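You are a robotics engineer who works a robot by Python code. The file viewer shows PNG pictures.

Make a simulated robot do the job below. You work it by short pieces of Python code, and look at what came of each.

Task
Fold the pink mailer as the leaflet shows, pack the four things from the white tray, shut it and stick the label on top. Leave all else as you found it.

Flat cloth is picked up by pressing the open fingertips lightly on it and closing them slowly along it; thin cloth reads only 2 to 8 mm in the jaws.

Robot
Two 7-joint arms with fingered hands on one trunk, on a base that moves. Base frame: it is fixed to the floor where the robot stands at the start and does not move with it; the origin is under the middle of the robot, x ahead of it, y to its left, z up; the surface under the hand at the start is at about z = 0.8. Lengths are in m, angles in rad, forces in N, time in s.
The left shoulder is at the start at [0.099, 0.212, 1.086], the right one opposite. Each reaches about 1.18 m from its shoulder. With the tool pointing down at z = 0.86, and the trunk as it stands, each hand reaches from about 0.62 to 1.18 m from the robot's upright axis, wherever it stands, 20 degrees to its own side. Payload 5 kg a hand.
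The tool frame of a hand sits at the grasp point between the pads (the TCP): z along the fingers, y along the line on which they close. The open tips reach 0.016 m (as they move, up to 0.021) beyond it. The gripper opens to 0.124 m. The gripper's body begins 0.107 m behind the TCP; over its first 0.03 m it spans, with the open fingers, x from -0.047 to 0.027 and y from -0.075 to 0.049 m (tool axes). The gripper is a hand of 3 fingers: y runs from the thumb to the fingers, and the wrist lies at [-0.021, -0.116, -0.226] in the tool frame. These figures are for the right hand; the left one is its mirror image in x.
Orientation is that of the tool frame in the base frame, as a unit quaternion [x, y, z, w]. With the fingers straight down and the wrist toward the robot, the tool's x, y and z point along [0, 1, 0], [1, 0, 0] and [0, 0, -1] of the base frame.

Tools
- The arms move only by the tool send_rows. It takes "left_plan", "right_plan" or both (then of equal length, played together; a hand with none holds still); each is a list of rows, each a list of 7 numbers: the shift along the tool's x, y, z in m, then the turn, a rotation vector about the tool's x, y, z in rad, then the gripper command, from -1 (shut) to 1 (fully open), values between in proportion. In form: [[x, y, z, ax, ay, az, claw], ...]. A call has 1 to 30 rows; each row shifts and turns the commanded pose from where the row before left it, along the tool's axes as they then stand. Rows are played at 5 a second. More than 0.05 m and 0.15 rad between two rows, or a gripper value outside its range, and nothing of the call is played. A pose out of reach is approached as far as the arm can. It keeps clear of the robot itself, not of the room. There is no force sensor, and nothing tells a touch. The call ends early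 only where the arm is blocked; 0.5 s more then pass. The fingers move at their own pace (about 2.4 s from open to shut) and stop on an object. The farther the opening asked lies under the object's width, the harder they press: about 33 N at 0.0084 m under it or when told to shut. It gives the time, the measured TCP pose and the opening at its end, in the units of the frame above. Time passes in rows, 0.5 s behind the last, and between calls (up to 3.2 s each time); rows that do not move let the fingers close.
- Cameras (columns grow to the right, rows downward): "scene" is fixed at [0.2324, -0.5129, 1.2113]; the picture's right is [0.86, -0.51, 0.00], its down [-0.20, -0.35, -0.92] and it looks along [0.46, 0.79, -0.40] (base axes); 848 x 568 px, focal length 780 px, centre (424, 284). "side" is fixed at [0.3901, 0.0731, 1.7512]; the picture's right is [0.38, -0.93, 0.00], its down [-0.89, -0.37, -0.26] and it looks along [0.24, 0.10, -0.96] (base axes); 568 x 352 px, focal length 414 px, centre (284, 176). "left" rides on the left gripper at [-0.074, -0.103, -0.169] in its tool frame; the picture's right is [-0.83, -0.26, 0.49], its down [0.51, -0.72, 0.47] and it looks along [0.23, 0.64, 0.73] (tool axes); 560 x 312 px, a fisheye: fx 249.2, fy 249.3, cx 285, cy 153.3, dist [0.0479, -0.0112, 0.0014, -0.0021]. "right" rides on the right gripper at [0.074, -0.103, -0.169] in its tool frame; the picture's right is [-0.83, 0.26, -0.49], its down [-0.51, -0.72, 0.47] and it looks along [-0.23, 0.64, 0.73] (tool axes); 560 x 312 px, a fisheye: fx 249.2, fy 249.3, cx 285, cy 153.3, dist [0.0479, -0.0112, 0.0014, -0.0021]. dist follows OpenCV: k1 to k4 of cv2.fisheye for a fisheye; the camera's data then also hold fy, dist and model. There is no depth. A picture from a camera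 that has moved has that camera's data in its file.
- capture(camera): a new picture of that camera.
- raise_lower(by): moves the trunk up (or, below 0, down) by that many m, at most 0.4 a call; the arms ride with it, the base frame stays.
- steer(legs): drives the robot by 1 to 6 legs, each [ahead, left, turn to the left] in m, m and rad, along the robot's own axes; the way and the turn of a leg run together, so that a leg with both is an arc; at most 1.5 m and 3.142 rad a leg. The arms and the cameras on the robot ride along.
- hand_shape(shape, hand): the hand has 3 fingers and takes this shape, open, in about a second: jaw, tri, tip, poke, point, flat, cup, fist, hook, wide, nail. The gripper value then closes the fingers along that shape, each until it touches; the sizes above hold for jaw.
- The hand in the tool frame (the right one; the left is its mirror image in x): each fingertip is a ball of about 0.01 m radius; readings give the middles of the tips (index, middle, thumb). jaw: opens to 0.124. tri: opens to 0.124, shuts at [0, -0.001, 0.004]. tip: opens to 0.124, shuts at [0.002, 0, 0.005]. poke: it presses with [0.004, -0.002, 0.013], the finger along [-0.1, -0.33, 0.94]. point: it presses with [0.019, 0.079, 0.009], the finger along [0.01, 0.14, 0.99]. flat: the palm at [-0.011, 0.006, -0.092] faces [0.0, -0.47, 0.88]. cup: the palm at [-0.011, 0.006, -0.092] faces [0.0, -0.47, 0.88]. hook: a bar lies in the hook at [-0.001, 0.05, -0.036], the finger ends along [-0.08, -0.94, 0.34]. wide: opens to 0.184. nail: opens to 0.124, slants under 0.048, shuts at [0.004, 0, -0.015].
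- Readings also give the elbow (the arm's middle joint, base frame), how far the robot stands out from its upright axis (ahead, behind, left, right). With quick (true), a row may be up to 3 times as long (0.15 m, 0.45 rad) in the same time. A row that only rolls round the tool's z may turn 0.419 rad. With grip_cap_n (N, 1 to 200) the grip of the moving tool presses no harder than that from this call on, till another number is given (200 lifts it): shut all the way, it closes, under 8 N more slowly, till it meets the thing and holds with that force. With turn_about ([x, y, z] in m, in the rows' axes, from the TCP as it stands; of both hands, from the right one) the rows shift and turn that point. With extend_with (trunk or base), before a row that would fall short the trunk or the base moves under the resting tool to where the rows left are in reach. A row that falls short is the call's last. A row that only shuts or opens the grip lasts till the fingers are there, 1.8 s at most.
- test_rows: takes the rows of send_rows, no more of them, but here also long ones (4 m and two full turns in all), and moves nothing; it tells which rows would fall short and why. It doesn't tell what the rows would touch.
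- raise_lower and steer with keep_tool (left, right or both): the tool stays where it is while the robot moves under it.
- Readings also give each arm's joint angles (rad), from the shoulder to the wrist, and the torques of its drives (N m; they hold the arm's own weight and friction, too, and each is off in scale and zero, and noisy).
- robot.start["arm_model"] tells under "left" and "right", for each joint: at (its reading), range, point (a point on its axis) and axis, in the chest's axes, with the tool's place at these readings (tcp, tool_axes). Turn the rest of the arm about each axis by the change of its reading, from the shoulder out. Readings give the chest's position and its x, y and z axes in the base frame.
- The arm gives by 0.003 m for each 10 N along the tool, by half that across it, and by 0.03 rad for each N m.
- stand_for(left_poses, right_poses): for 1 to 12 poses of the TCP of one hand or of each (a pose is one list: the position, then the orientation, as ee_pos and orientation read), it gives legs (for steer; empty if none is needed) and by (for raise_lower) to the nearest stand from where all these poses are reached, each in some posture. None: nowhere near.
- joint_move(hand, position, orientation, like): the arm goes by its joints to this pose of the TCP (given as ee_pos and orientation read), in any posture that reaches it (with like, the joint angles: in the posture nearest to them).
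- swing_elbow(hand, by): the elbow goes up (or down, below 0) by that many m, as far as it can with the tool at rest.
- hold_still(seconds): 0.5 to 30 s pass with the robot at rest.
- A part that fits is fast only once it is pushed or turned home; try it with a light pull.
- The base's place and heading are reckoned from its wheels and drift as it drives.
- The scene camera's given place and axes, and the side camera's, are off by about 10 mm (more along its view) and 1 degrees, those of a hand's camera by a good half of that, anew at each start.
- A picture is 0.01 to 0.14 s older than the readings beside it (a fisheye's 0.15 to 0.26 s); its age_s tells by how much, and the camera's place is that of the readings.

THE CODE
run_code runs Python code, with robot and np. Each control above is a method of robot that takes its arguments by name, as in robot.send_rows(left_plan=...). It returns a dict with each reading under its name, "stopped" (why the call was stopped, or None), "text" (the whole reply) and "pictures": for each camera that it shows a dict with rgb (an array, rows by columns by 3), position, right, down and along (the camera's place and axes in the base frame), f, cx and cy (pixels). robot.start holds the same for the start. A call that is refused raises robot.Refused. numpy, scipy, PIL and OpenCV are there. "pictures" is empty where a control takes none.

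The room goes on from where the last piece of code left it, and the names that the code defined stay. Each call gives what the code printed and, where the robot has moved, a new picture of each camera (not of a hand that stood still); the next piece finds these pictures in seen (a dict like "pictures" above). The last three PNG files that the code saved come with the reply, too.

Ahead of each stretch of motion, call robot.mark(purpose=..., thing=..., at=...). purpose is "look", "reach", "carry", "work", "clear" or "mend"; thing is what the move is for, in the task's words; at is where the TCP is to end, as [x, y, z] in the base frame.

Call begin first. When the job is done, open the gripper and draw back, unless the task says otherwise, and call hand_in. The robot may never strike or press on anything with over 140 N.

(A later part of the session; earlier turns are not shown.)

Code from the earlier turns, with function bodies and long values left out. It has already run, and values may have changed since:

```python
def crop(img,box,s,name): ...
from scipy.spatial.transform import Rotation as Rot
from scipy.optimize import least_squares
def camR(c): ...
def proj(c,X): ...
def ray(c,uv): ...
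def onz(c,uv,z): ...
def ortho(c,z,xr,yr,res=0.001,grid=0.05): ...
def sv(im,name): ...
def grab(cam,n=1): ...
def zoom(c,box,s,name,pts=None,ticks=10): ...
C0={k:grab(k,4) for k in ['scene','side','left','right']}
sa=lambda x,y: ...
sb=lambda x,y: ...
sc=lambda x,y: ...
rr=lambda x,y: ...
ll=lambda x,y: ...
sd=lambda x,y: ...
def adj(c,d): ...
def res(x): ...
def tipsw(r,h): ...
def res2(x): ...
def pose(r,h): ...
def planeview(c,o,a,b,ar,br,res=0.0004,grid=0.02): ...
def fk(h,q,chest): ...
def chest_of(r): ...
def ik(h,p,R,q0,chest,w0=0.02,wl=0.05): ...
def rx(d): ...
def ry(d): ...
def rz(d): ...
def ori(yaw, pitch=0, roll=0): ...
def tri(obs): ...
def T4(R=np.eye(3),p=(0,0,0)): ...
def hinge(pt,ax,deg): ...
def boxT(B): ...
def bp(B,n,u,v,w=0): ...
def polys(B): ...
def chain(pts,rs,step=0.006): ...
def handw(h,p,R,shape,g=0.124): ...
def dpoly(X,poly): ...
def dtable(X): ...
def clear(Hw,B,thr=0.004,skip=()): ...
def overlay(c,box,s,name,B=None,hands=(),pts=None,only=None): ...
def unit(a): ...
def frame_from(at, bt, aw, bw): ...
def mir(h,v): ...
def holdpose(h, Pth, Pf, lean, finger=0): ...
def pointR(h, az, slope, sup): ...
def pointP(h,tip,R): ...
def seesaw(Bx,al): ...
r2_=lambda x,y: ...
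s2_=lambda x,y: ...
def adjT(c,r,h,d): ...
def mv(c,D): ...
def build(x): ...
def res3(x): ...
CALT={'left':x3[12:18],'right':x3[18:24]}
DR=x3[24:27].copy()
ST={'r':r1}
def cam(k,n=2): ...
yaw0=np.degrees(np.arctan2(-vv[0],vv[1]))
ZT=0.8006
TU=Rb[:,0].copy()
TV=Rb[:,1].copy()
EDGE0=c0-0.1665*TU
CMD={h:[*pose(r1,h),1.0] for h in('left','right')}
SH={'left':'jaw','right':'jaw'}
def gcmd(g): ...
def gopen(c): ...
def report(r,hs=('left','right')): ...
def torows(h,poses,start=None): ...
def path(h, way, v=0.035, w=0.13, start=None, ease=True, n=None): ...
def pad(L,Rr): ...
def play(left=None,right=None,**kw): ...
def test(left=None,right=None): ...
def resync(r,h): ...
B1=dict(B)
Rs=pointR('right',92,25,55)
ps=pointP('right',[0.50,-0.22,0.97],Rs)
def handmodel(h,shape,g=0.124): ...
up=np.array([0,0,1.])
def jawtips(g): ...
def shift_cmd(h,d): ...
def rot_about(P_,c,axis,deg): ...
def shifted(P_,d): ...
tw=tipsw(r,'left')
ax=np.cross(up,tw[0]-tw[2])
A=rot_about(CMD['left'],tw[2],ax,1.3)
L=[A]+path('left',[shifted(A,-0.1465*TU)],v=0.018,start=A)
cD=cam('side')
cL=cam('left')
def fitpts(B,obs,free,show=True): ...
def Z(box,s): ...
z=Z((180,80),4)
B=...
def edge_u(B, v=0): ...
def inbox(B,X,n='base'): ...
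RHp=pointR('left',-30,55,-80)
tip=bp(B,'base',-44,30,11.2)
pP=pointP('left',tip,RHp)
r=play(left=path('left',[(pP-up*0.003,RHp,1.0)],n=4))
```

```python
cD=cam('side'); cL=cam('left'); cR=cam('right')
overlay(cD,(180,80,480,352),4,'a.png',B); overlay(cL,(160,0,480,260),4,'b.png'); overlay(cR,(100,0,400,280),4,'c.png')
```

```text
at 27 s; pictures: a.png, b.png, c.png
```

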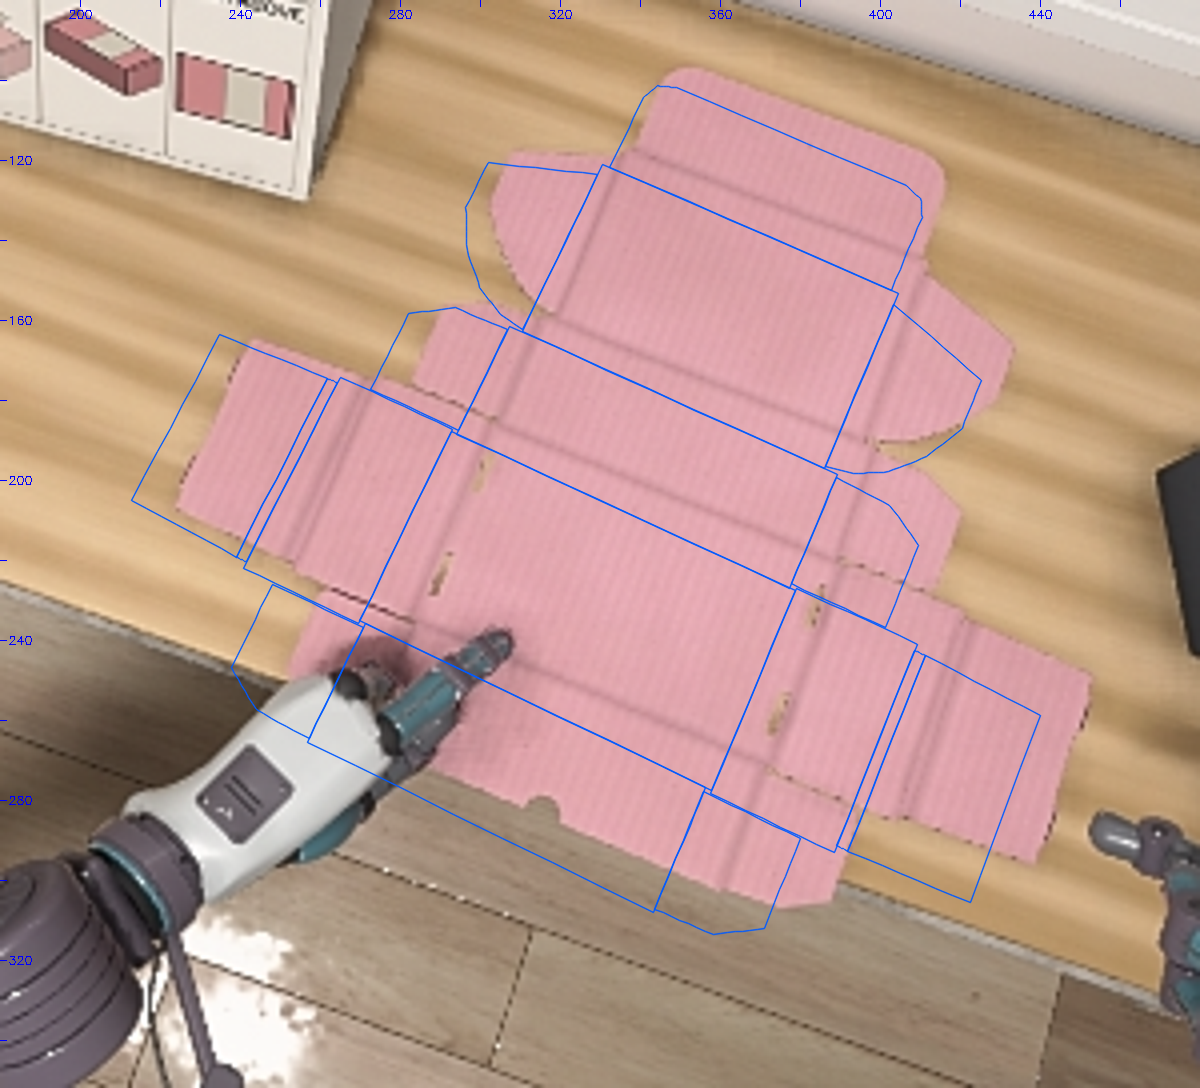

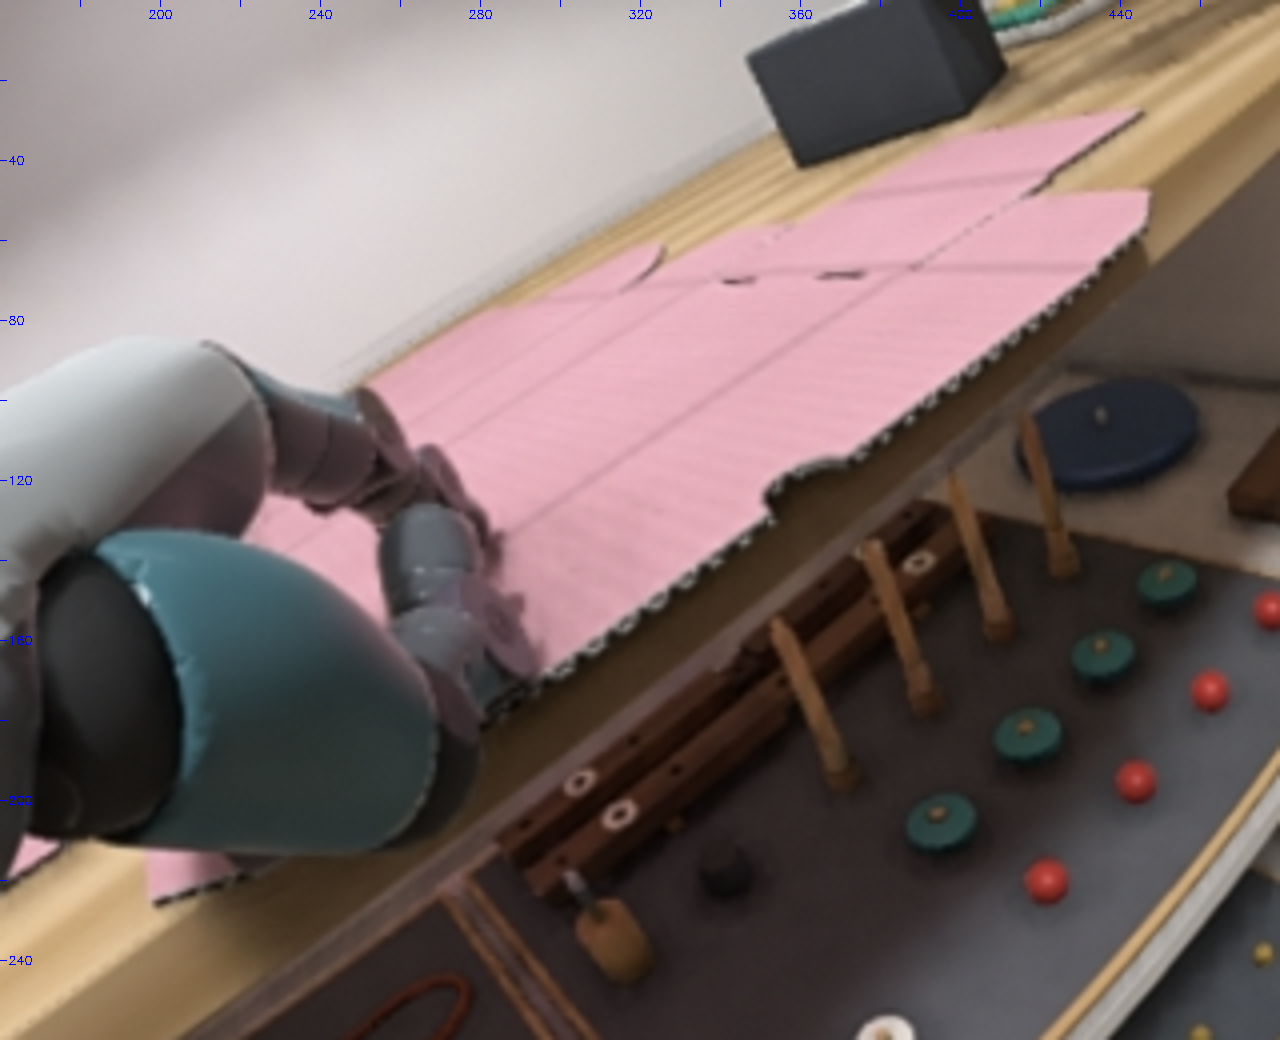

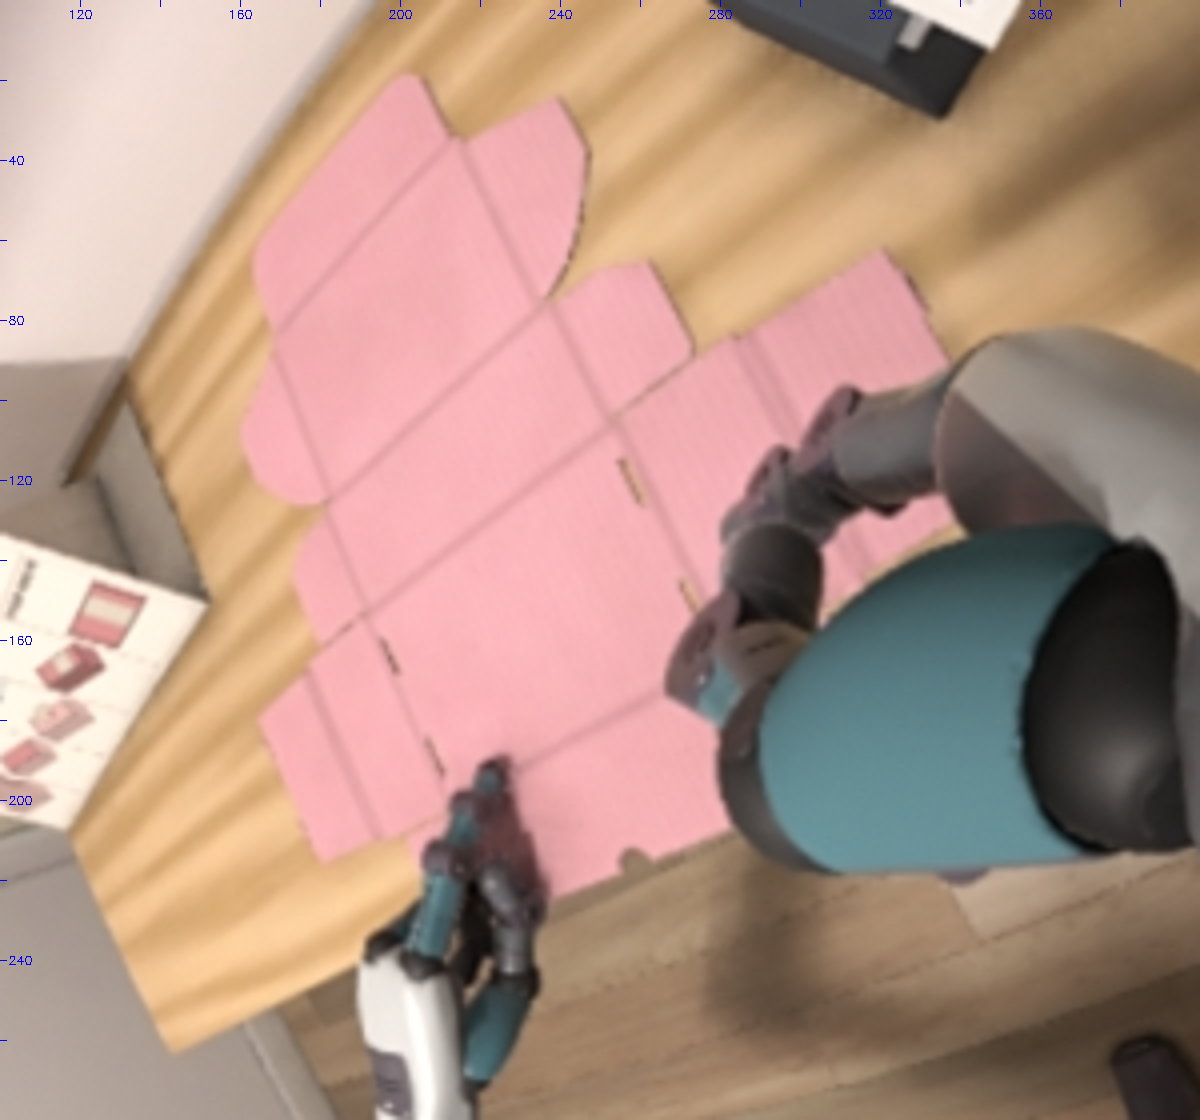

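```python
z=Z((180,80),4); zr=Z((100,0),4)
B=fitpts(B,[(cD,'inL',(55.5,258.5),z(252,338)),(cD,'inR',(55.5,-258.5),z(1091,675)),(cD,'inR',(-55.5,-258.5),z(1036,864)),(cD,'flR',(224,-160.5),z(1015,343)),(cD,'inL',(-55.5,258.5),z(175,511)),(cD,'base',(32.3,102),z(482,472)),(cD,'base',(-32.3,-102),z(779,714)),
(cR,'inR',(55.5,-258.5),zr(882,250)),(cR,'flR',(224,-160.5),zr(558,97)),(cR,'inL',(-55.5,258.5),zr(323,862)),(cR,'base',(32.3,-102),zr(631,481))],['x','y','yaw'])
print([edge_u(B,v) for v in(150,60,0,-150)]); print(inbox(B,tipsw(r,'left')))
print(tri([(cD,z(500,644)),(cR,zr(492,772))]),tipsw(r,'left')[0])
```

```text
{'x': 0.5529, 'y': 0.0119, 'yaw': -0.7} res [0.6 0.6 0.3 0.5 1.1 0.5 0.5 0.5 1.  1.4 1. ]
[np.float64(-121.87929289357496), np.float64(-116.87923892913399), np.float64(-113.54586961950676), np.float64(-105.21244634543858)]
[[ -63.3268   55.5887   11.0215]
 [-150.9313  126.8587   29.8346]
 [-110.7533   70.6559   23.9195]]
(array([0.497 , 0.0686, 0.8111]), [0.7, 0.7]) [0.4902 0.0682 0.8126]
at 27 s; pictures: none, as the robot has not moved
```

```python
L=path('left',[shifted(CMD['left'],-0.087*TU+0.008*TV)],v=0.014)
test(left=L)
robot.mark(purpose='work',thing='pink mailer',at=L[-1][0].tolist())
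r=play(left=L); print(r['left_fingertips'],tipsw(r,'left'))
Bp=dict(B,x=B['x']-0.087,y=B['y']+0.004)
cD=cam('side'); cL=cam('left'); cR=cam('right')
overlay(cD,(180,80,480,352),4,'a.png',Bp); overlay(cL,(160,0,480,260),4,'b.png'); overlay(cR,(100,0,400,280),4,'c.png')
```

```text
every row is in reach
left fingertips at the last pose, as now bent (base frame): [[0.405, 0.072, 0.809], [0.317, 0.144, 0.829], [0.358, 0.088, 0.823]]
left p [0.3469 0.1113 0.7734] err mm [ 1.4 -1.   0. ] deg [-0.1 -0.4  0. ] w 0.1187 q [ 0.83  0.82 -0.49  2.44  0.31 -1.04  0.72] tq [14.23, 16.76, 12.82, 9.75, -0.33, 1.03, -0.08]
t 29.3 stopped None chest [-0.1923, -0.0002, 1.0977]
[[-0.0192, 0.077, -0.0001], [0.0143, -0.0088, -0.0681], [-0.0235, 0.0365, -0.0327]] [[0.405  0.0714 0.8099]
 [0.318  0.1435 0.8286]
 [0.3564 0.0869 0.821 ]]
at 29 s; pictures: scene, left, side, a.png, b.png, c.png
```

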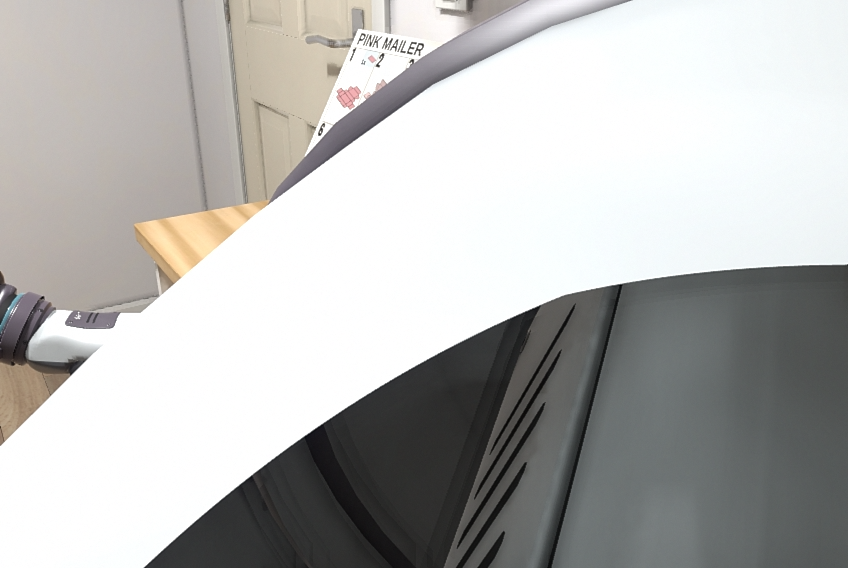

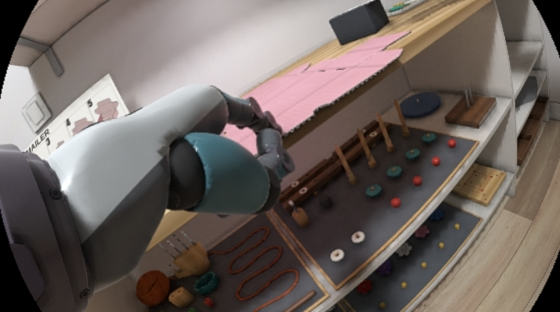

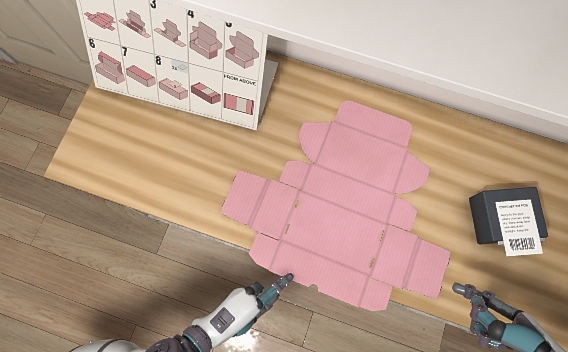

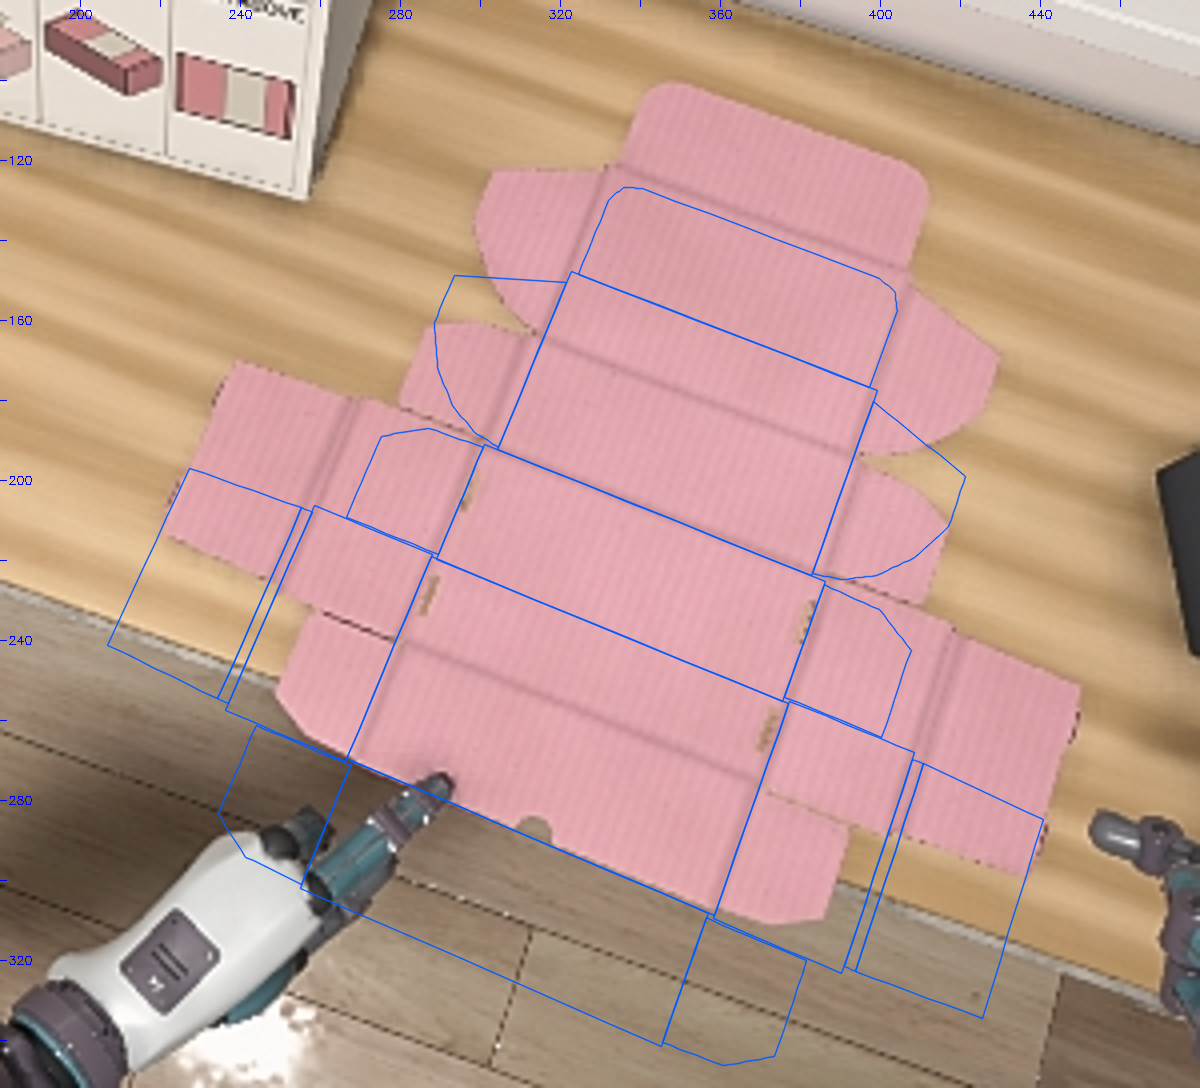

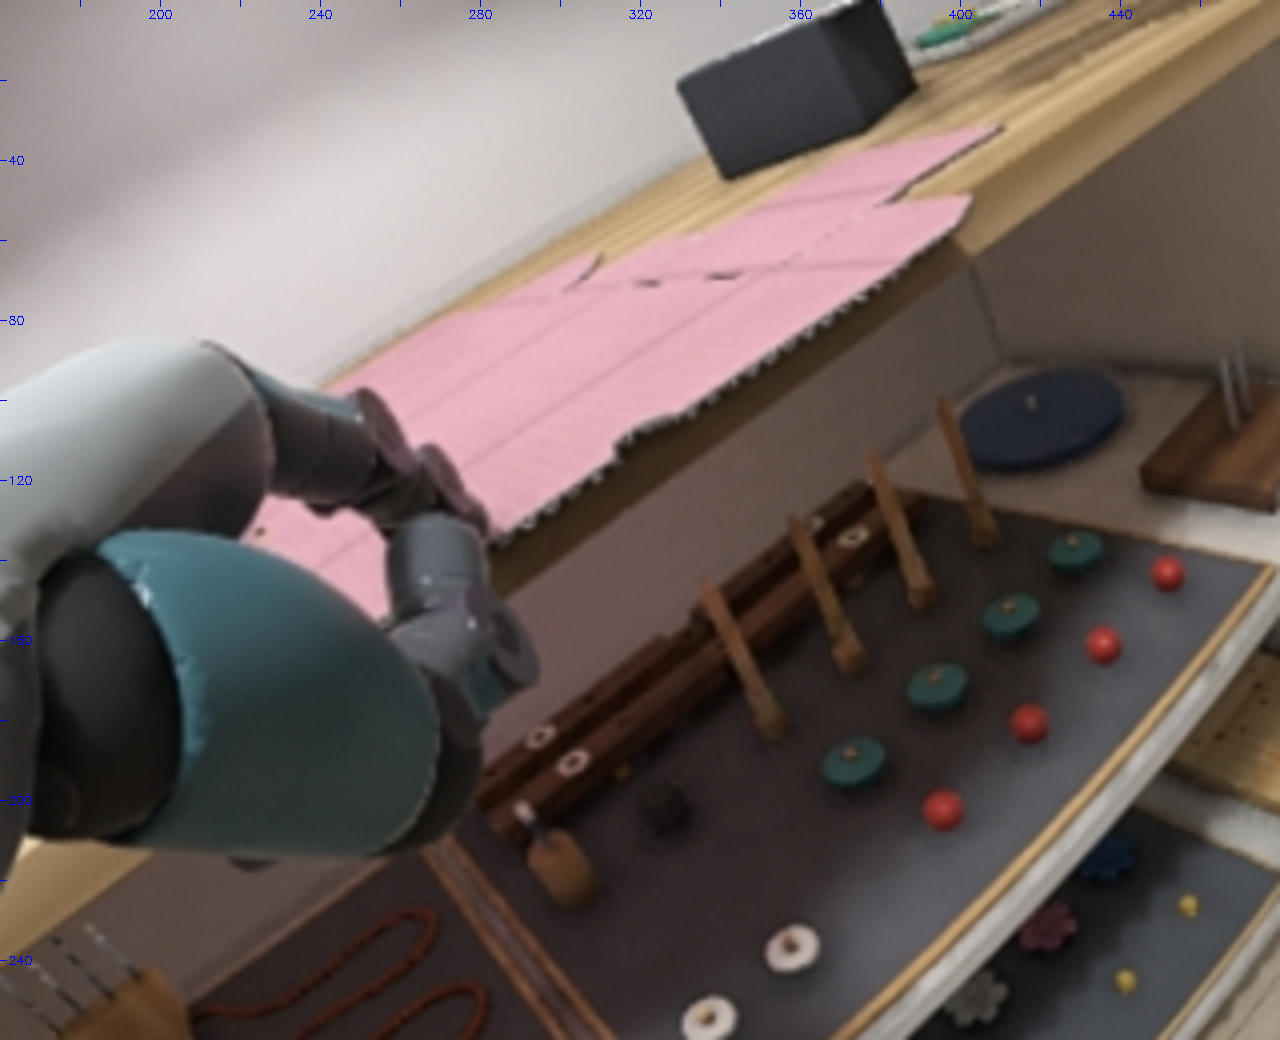

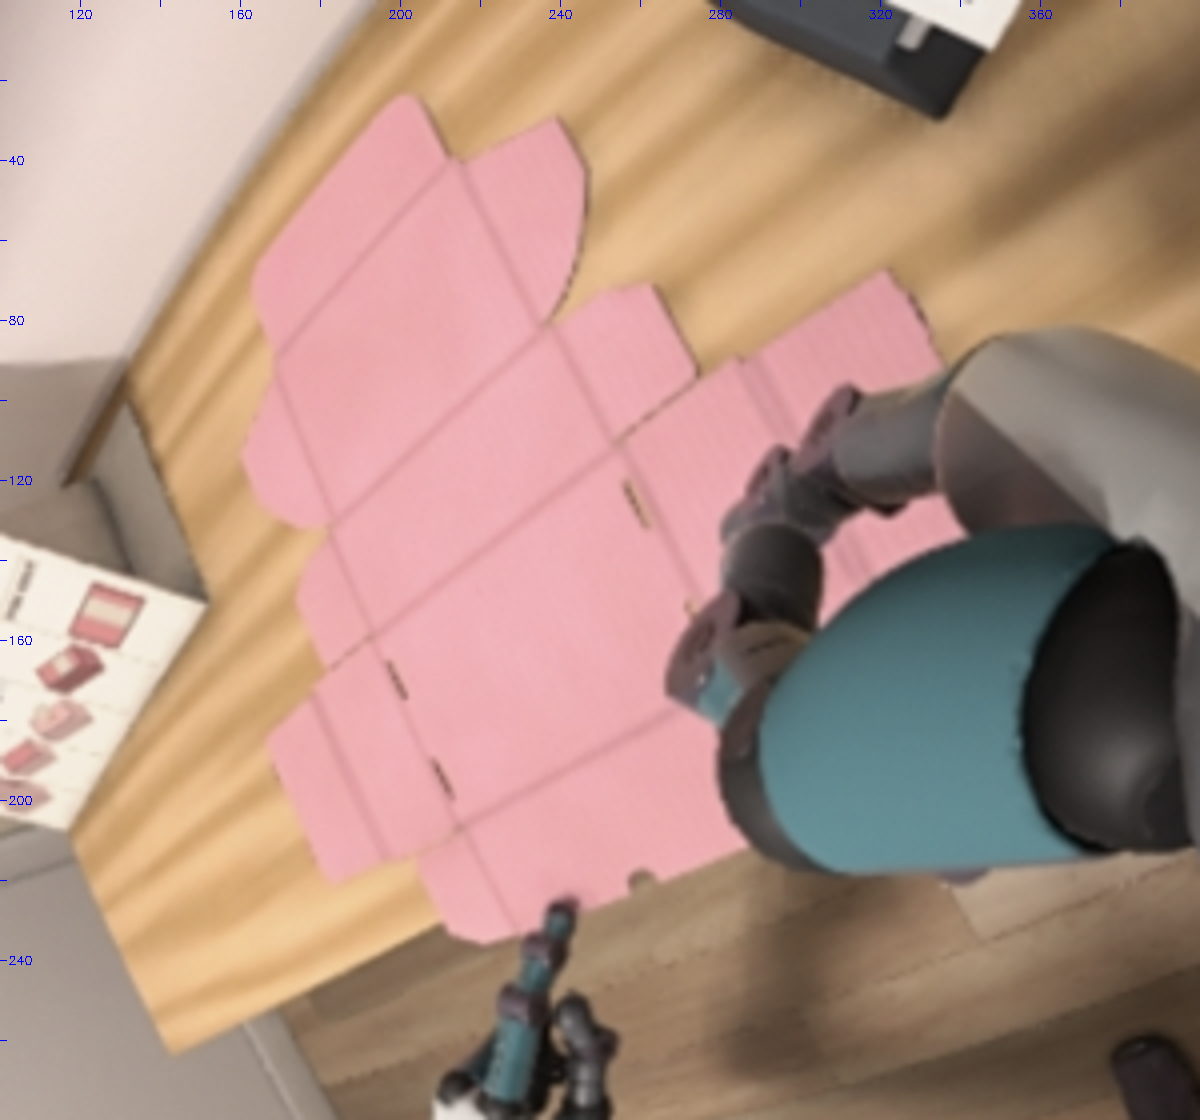

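```python
B=fitpts(B,[(cD,'inL',(55.5,258.5),z(236,360)),(cD,'inR',(55.5,-258.5),z(1081,686)),(cD,'inR',(-55.5,-258.5),z(1028,877)),(cD,'flR',(224,-160.5),z(1001,356)),(cD,'flL',(224,160.5),z(493,170)),(cD,'base',(32.3,102),z(468,493)),(cD,'base',(-32.3,-102),z(768,731)),
(cR,'inR',(55.5,-258.5),zr(885,270)),(cR,'flR',(224,-160.5),zr(556,117)),(cR,'inL',(-55.5,258.5),zr(333,883)),(cR,'base',(32.3,-102),zr(636,504))],['x','y','yaw'])
print([edge_u(B,v) for v in(150,60,0,-150)])
sl=Z((420,170),7); lz=Z((160,0),4); cR0=mv(adjT(C0['right'],robot.start,'right',CALT['right']),DR)
print('disp far-left bottom',onz(cD,sl(343,203),ZT),'near-left bottom',onz(cD,sl(407,519),ZT))
print('far-left top',tri([(cD,sl(441,150)),(cL,lz(677,82)),(cR0,(288,190))]))
print('label near-left',tri([(cD,sl(606,604)),(cR0,(319.3,297.3)),(cR,zr(990,50))]))
print('label near-right',tri([(cD,sl(861,584)),(cR0,(362.7,286.5))]))
```

```text
{'x': 0.5418, 'y': 0.0147, 'yaw': 0.1} res [1.1 0.7 0.4 0.3 0.7 1.3 1.1 0.4 1.6 2.  1.5]
[np.float64(-108.76832822567087), np.float64(-105.01321352781164), np.float64(-102.50980372923881), np.float64(-96.2512792328068)]
disp far-left bottom [[ 0.7295 -0.2502  0.8006]] near-left bottom [[ 0.6361 -0.297   0.8006]]
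far-left top (array([ 0.7292, -0.2489,  0.8753]), [0.3, 0.2, 0.2])
label near-left (array([ 0.6149, -0.3303,  0.8733]), [0.4, 0.3, 0.8])
label near-right (array([ 0.6472, -0.3972,  0.8753]), [0.2, 0.3])
at 29 s; pictures: none, as the robot has not moved
```

```python
DA=np.array([0.7295,-0.250,ZT]); DB=np.array([0.6361,-0.297,ZT]); DX=unit(DA-DB); DY=np.cross(DX,up)  # DY points to the right
def dbox(X,o,R,lo,hi):
    q=(X-o)@R; d=np.maximum(np.array(lo)-q,q-np.array(hi)); return np.linalg.norm(np.maximum(d,0),axis=1)+np.minimum(d.max(1),0)
RD=np.c_[DX,DY,up]
LEAF=np.array([[0.7035,0.274,ZT],[0.851,0.290,1.064],[0.808,0.715,1.064],[0.661,0.699,ZT]])
def obst(X):
    return {'disp':dbox(X,DB,RD,(0,0,0),(0.105,0.115,0.075)),'label':dbox(X,DB,RD,(-0.036,0.018,0.070),(0.08,0.097,0.077)),'leaf':dpoly(X,LEAF),'table':dtable(X)}
def clear(Hw,B,thr=0.004,skip=()):
    out={}; Pl=polys(B) if B else {}
    for k,v in Hw.items():
        for n,d in obst(v[:,:3]).items():
            d=(d-v[:,3]).min()
            if d<thr: out[k+'/'+n]=round(float(d*1000),1)
        for n,pl in Pl.items():
            if n in skip: continue
            d=(dpoly(v[:,:3],pl)-v[:,3]).min()-0.001
            if d<thr: out[k+'/'+n]=round(float(d*1000),1)
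    return out
def check(h,poses,Bs,shape=None,thr=0.004,skip=(),other=None,arm=True):
    shape=shape or SH[h]; worst={}; q=np.array(ST['r'][h+'_joint angles']); ch=chest_of(ST['r']); qs=[]
    for i,P_ in enumerate(poses):
        Bx=Bs[i] if isinstance(Bs,list) else Bs
        Hw=handw(h,P_[0],P_[1],shape,gopen(P_[2]))
        if arm:
            q,ep,er,pts=ik(h,P_[0],P_[1],q,ch,w0=0.05,wl=0.02); qs.append(q)
            if ep>0.002 or er>0.02: worst.setdefault('IK',[]).append(i)
            d=unit(pts[3]-pts[5]); Hw['fore']=np.array([np.r_[pts[5]+d*0.18,0.085],np.r_[pts[5]+d*0.07,0.055],np.r_[pts[5]+d*0.32,0.06]])
        cl=clear(Hw,Bx,thr,skip)
        if other is not None:
            O=other[i] if isinstance(other,list) else other; Ov=np.concatenate(list(O.values()))
            for k,v in Hw.items():
                d=(np.linalg.norm(v[:,None,:3]-Ov[None,:,:3],axis=-1)-v[:,None,3]-Ov[None,:,3]).min()
                if d<max(thr,0.012): cl[k+'/other']=round(float(d*1000),1)
        for k,d in cl.items():
            if k not in worst or d<worst[k][0]: worst[k]=(d,i)
    print(h,len(poses),worst)
    if arm: print('   q range',np.round(np.min(qs,0),2),np.round(np.max(qs,0),2))
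def cur(h): return handw(h,CMD[h][0],CMD[h][1],SH[h],gopen(CMD[h][2]))
def PP(h,tip,R,v=None): return (pointP(h,tip,R),R,1.0)+((v,) if v else ())
cc=EDGE0+0.032*TU+TV*np.dot(np.array([0.47,0.018,ZT])-EDGE0,TV); B2=dict(x=cc[0],y=cc[1],yaw=yaw0); print(B2)
RL=pointR('left',-35,65,-60); RR=pointR('right',45,50,10)
def ontab(Bx,u,v,dz): X=bp(Bx,'base',u,v); X[2]=ZT+0.0102+dz; return X
aL=path('left',[shifted(CMD['left'],up*0.03),PP('left',ontab(B,76,222,0.035),RL),PP('left',ontab(B,76,222,-0.0015),RL,0.02)])
aR=path('right',[PP('right',ontab(B,76,-222,0.04),RR),PP('right',ontab(B,76,-222,-0.0015),RR,0.02)],n=len(aL))
bL=path('left',[PP('left',ontab(B2,63,222,-0.0015),RL)],v=0.014,start=aL[-1]); bR=path('right',[PP('right',ontab(B2,63,-222,-0.0015),RR)],start=aR[-1],n=len(bL))
check('left',aL,B); check('right',aR,B); check('left',bL[-1:],B2); check('right',bR[-1:],B2)
test(left=aL+bL,right=aR+bR)
```

```text
{'x': np.float64(0.47120087438835295), 'y': np.float64(0.018053016458193072), 'yaw': np.float64(2.527864802349338)}
left 11 {'index/table': (-1.8, 10)}
   q range [ 0.87  0.82 -0.48  1.92  0.35 -1.16  0.59] [ 1.22  0.86 -0.42  2.47  0.77 -1.08  0.73]
right 11 {'index/table': (-1.8, 10)}
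   q range [ 1.82  0.91 -1.3   1.9   0.69 -1.29  1.77] [ 1.93  1.17 -1.04  2.    1.84 -1.16  2.26]
left 1 {'index/table': (-1.8, 0), 'index/inL': (-1.9, 0)}
   q range [ 0.98  0.94 -0.33  2.15  0.74 -1.11  0.7 ] [ 0.98  0.94 -0.33  2.15  0.74 -1.11  0.7 ]
right 1 {'index/table': (-1.8, 0), 'index/inR': (-1.9, 0)}
   q range [ 1.71  0.97 -1.21  2.17  0.64 -1.35  2.31] [ 1.71  0.97 -1.21  2.17  0.64 -1.35  2.31]
every row is in reach
left fingertips at the last pose, as now bent (base frame): [[0.525, 0.242, 0.808], [0.431, 0.296, 0.847], [0.479, 0.248, 0.831]]
right fingertips at the last pose, as now bent (base frame): [[0.544, -0.199, 0.811], [0.44, -0.19, 0.861], [0.508, -0.185, 0.846]]
at 29 s; pictures: scene, side
```

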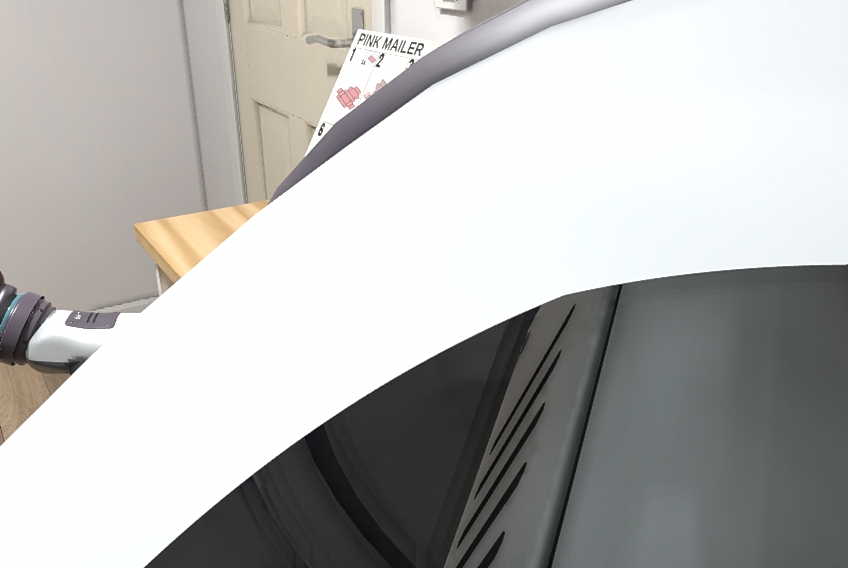

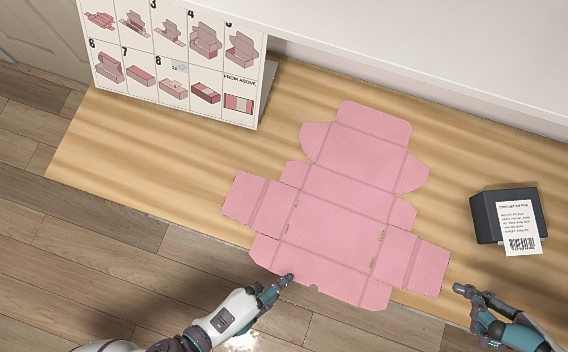

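```python
CMD['right']=[ps.copy(),Rs.copy(),1.0]
aR=path('right',[PP('right',ontab(B,76,-222,0.04),RR),PP('right',ontab(B,76,-222,-0.0015),RR,0.02)],n=len(aL))
robot.mark(purpose='reach',thing='pink mailer',at=aL[-1][0].tolist())
r=play(left=aL,right=aR); print(inbox(B,tipsw(r,'left')[0]),inbox(B,tipsw(r,'right')[0]),r['left_fingertips'][0],r['right_fingertips'][0])
cD=cam('side'); cL=cam('left'); cR=cam('right'); cS=cam('scene')
overlay(cD,(180,80,480,352),4,'a.png',B,pts=[tipsw(r,'left')[0],tipsw(r,'right')[0]]); overlay(cL,(160,40,480,260),4,'b.png',B,pts=tipsw(r,'left')); overlay(cR,(100,40,400,280),4,'c.png',B,pts=tipsw(r,'right'))
```

```text
left p [0.5446 0.2611 0.7863] err mm [ 0.1  0.6 -0.7] deg [ 0.   0.  -0.3] w 0.1187 q [ 1.18  0.82 -0.45  1.91  0.75 -1.1   0.58] tq [27.83, 19.13, 19.32, 9.04, -0.35, 1.74, 0.02]
right p [ 0.5554 -0.1589  0.8146] err mm [0.5 0.2 0.4] deg [ 0.1 -0.1  0.2] w 0.0 q [ 1.84  0.92 -1.32  1.98  0.69 -1.23  2.26] tq [49.97, 6.41, 20.04, 4.28, -0.74, 0.59, -0.04]
t 31.9 stopped None chest [-0.1926, -0.0002, 1.0975]
[ 75.6322 223.6635   6.5264] [  76.6529 -221.6166    8.1245] [-0.0174, 0.0769, -0.0003] [0.0188, 0.0775, -0.0003]
at 32 s; pictures: scene, right, left, side, a.png, b.png, c.png
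```

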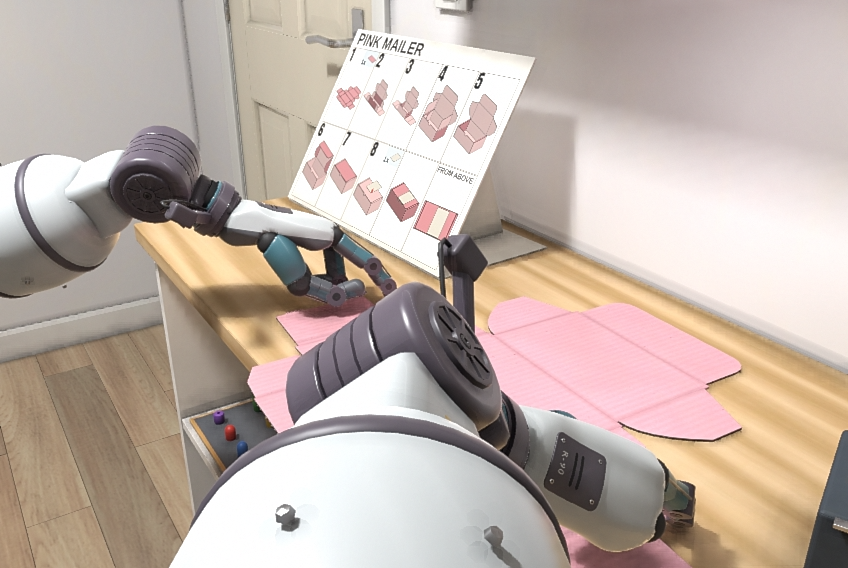

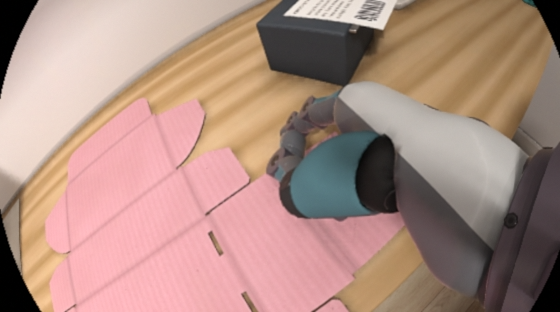

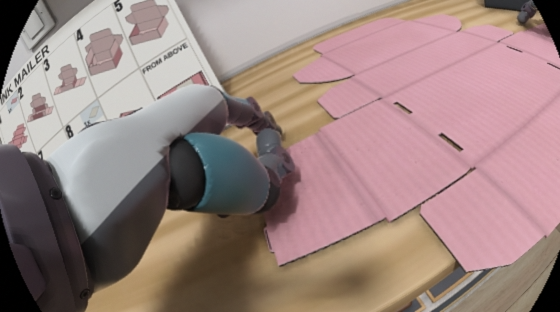

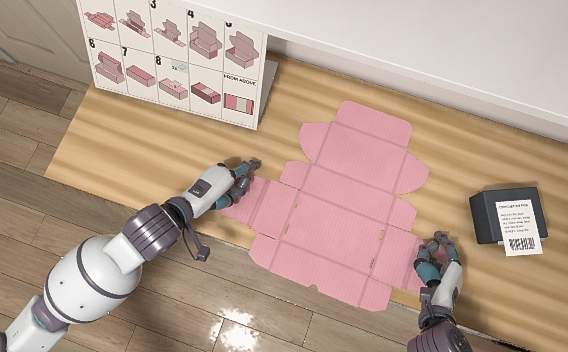

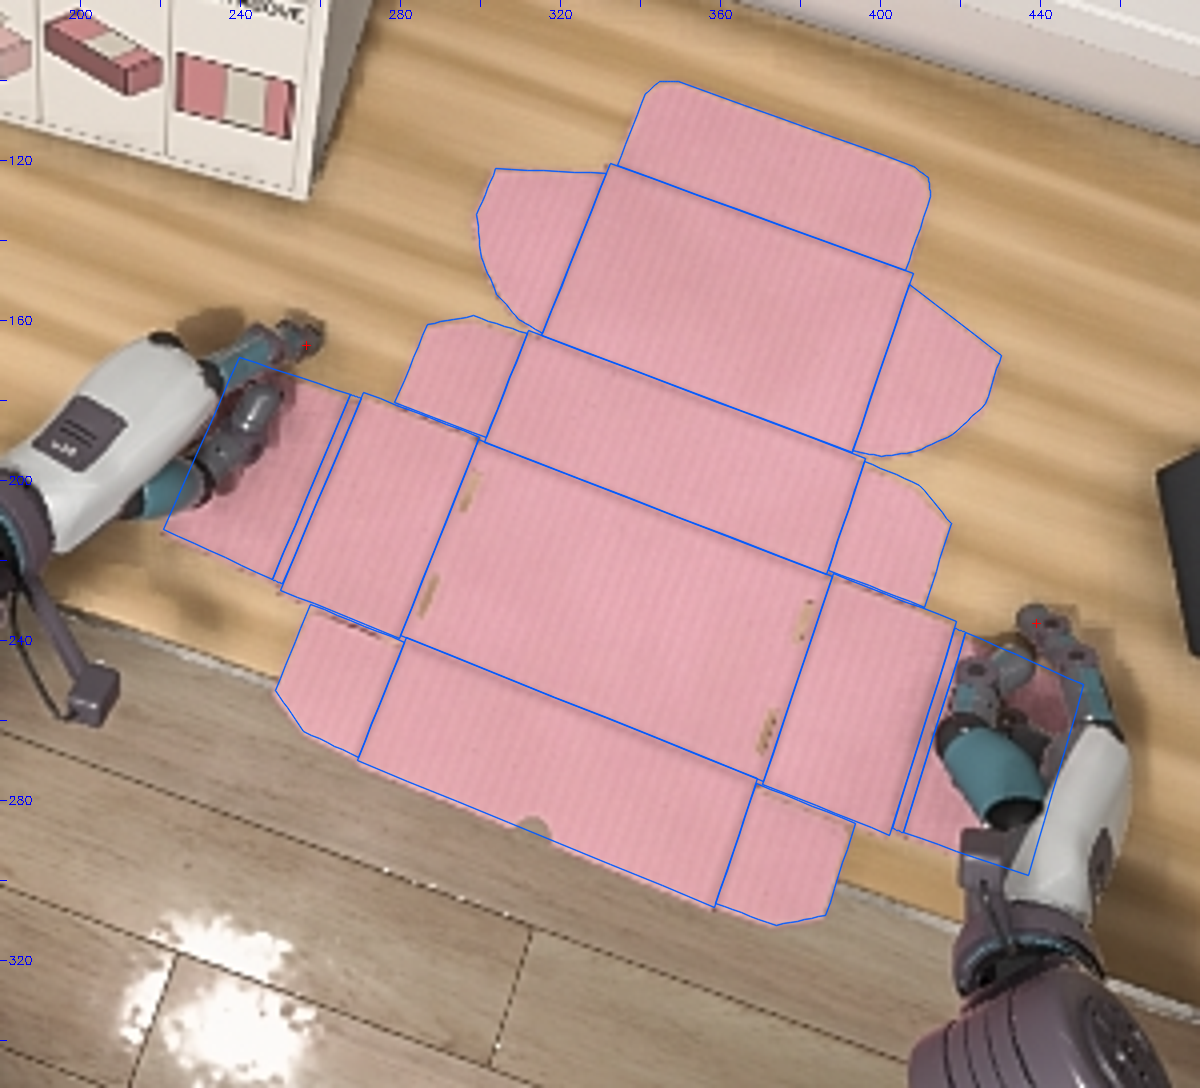

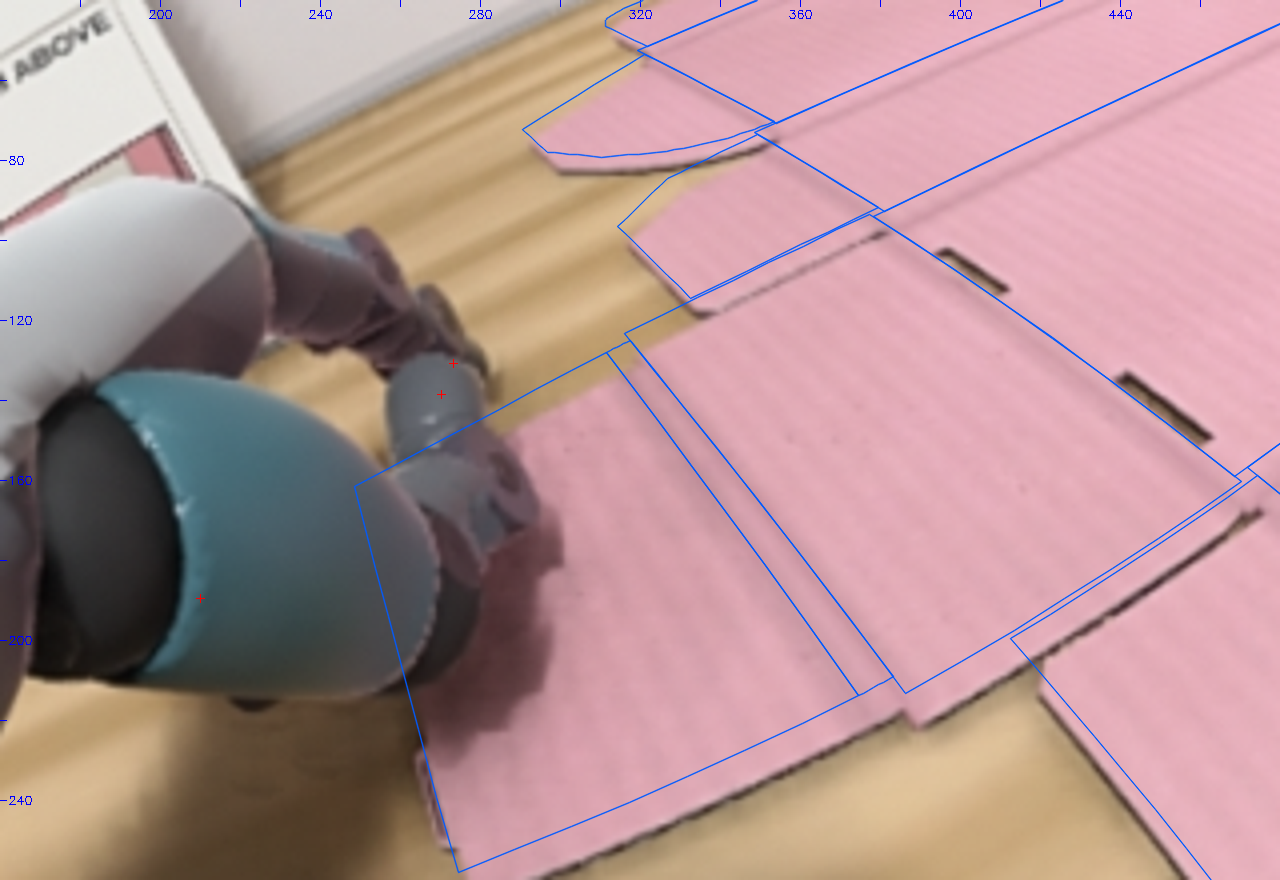

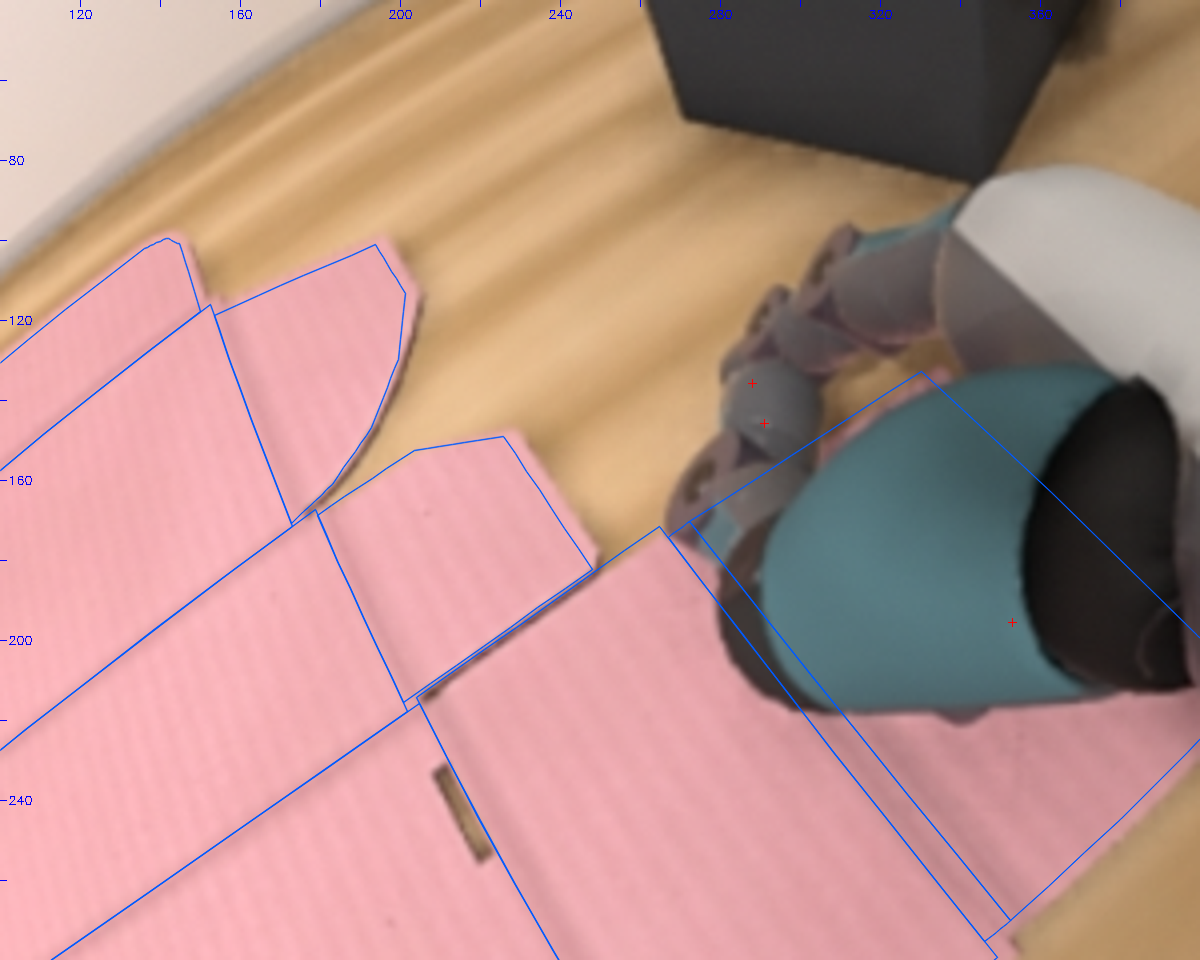

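```python
def pnp(c,B,obs,rot=0.004):
    def f(x):
        cc=adj(c,x); return np.r_[np.concatenate([proj(cc,bp(B,n,u,v,0.8))[0]-uv for n,(u,v),uv in obs])/0.5,x[3:]/rot]
    s=least_squares(f,np.zeros(6)); print('cam offset mm',np.round(s.x[:3]*1000,1),'deg',np.round(np.degrees(s.x[3:]),2),'res',np.round(np.abs(s.fun[:-3]).max()*0.5,1)); return s.x
zl=Z((160,40),4); zr=Z((100,40),4)
xl=pnp(cL,B,[('outL',(-63,182),zl(919,726)),('base',(-32.3,102),zl(1165,407)),('base',(32.3,102),zl(974,270)),('ebL',(116,162.2),zl(629,244)),('flL',(224,160.5),zl(533,142)),('flL',(192,160.5),zl(560,169)),('outL',(63,182),zl(641,358))])
xr=pnp(cR,B,[('base',(32.3,-102),zr(462,813)),('ebR',(116,-162.2),zr(515,428)),('flR',(224,-160.5),zr(386,235)),('flR',(192,-160.5),zr(424,294)),('inR',(55.5,-258.5),zr(947,366)),('outR',(63,-182),zr(664,527))])
for h,c,x_ in(('left',cL,xl),('right',cR,xr)):
    t=tipsw(r,h)[0]; t2=c['position']+x_[:3]+Rot.from_rotvec(x_[3:]).apply(t-c['position']); print(h,inbox(B,t2),(t2-t)*1000)
overlay(cS,(260,180,440,330),6,'a.png',B,pts=tipsw(r,'left')); overlay(cS,(600,400,780,568),6,'b.png',B,pts=tipsw(r,'right'))
```

```text
cam offset mm [ 3.1 -0.3  6.2] deg [ 0.19 -0.12  0.18] res 0.7
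cam offset mm [ 2.5  2.1 -1.3] deg [ 0.14 -0.17  0.42] res 2.9
left [ 78.9807 224.4707  13.1986] [3.3465 0.8153 6.6722]
right [  80.1441 -218.0042    7.1328] [ 3.4825  3.6208 -0.9917]
at 32 s; pictures: a.png, b.png
```

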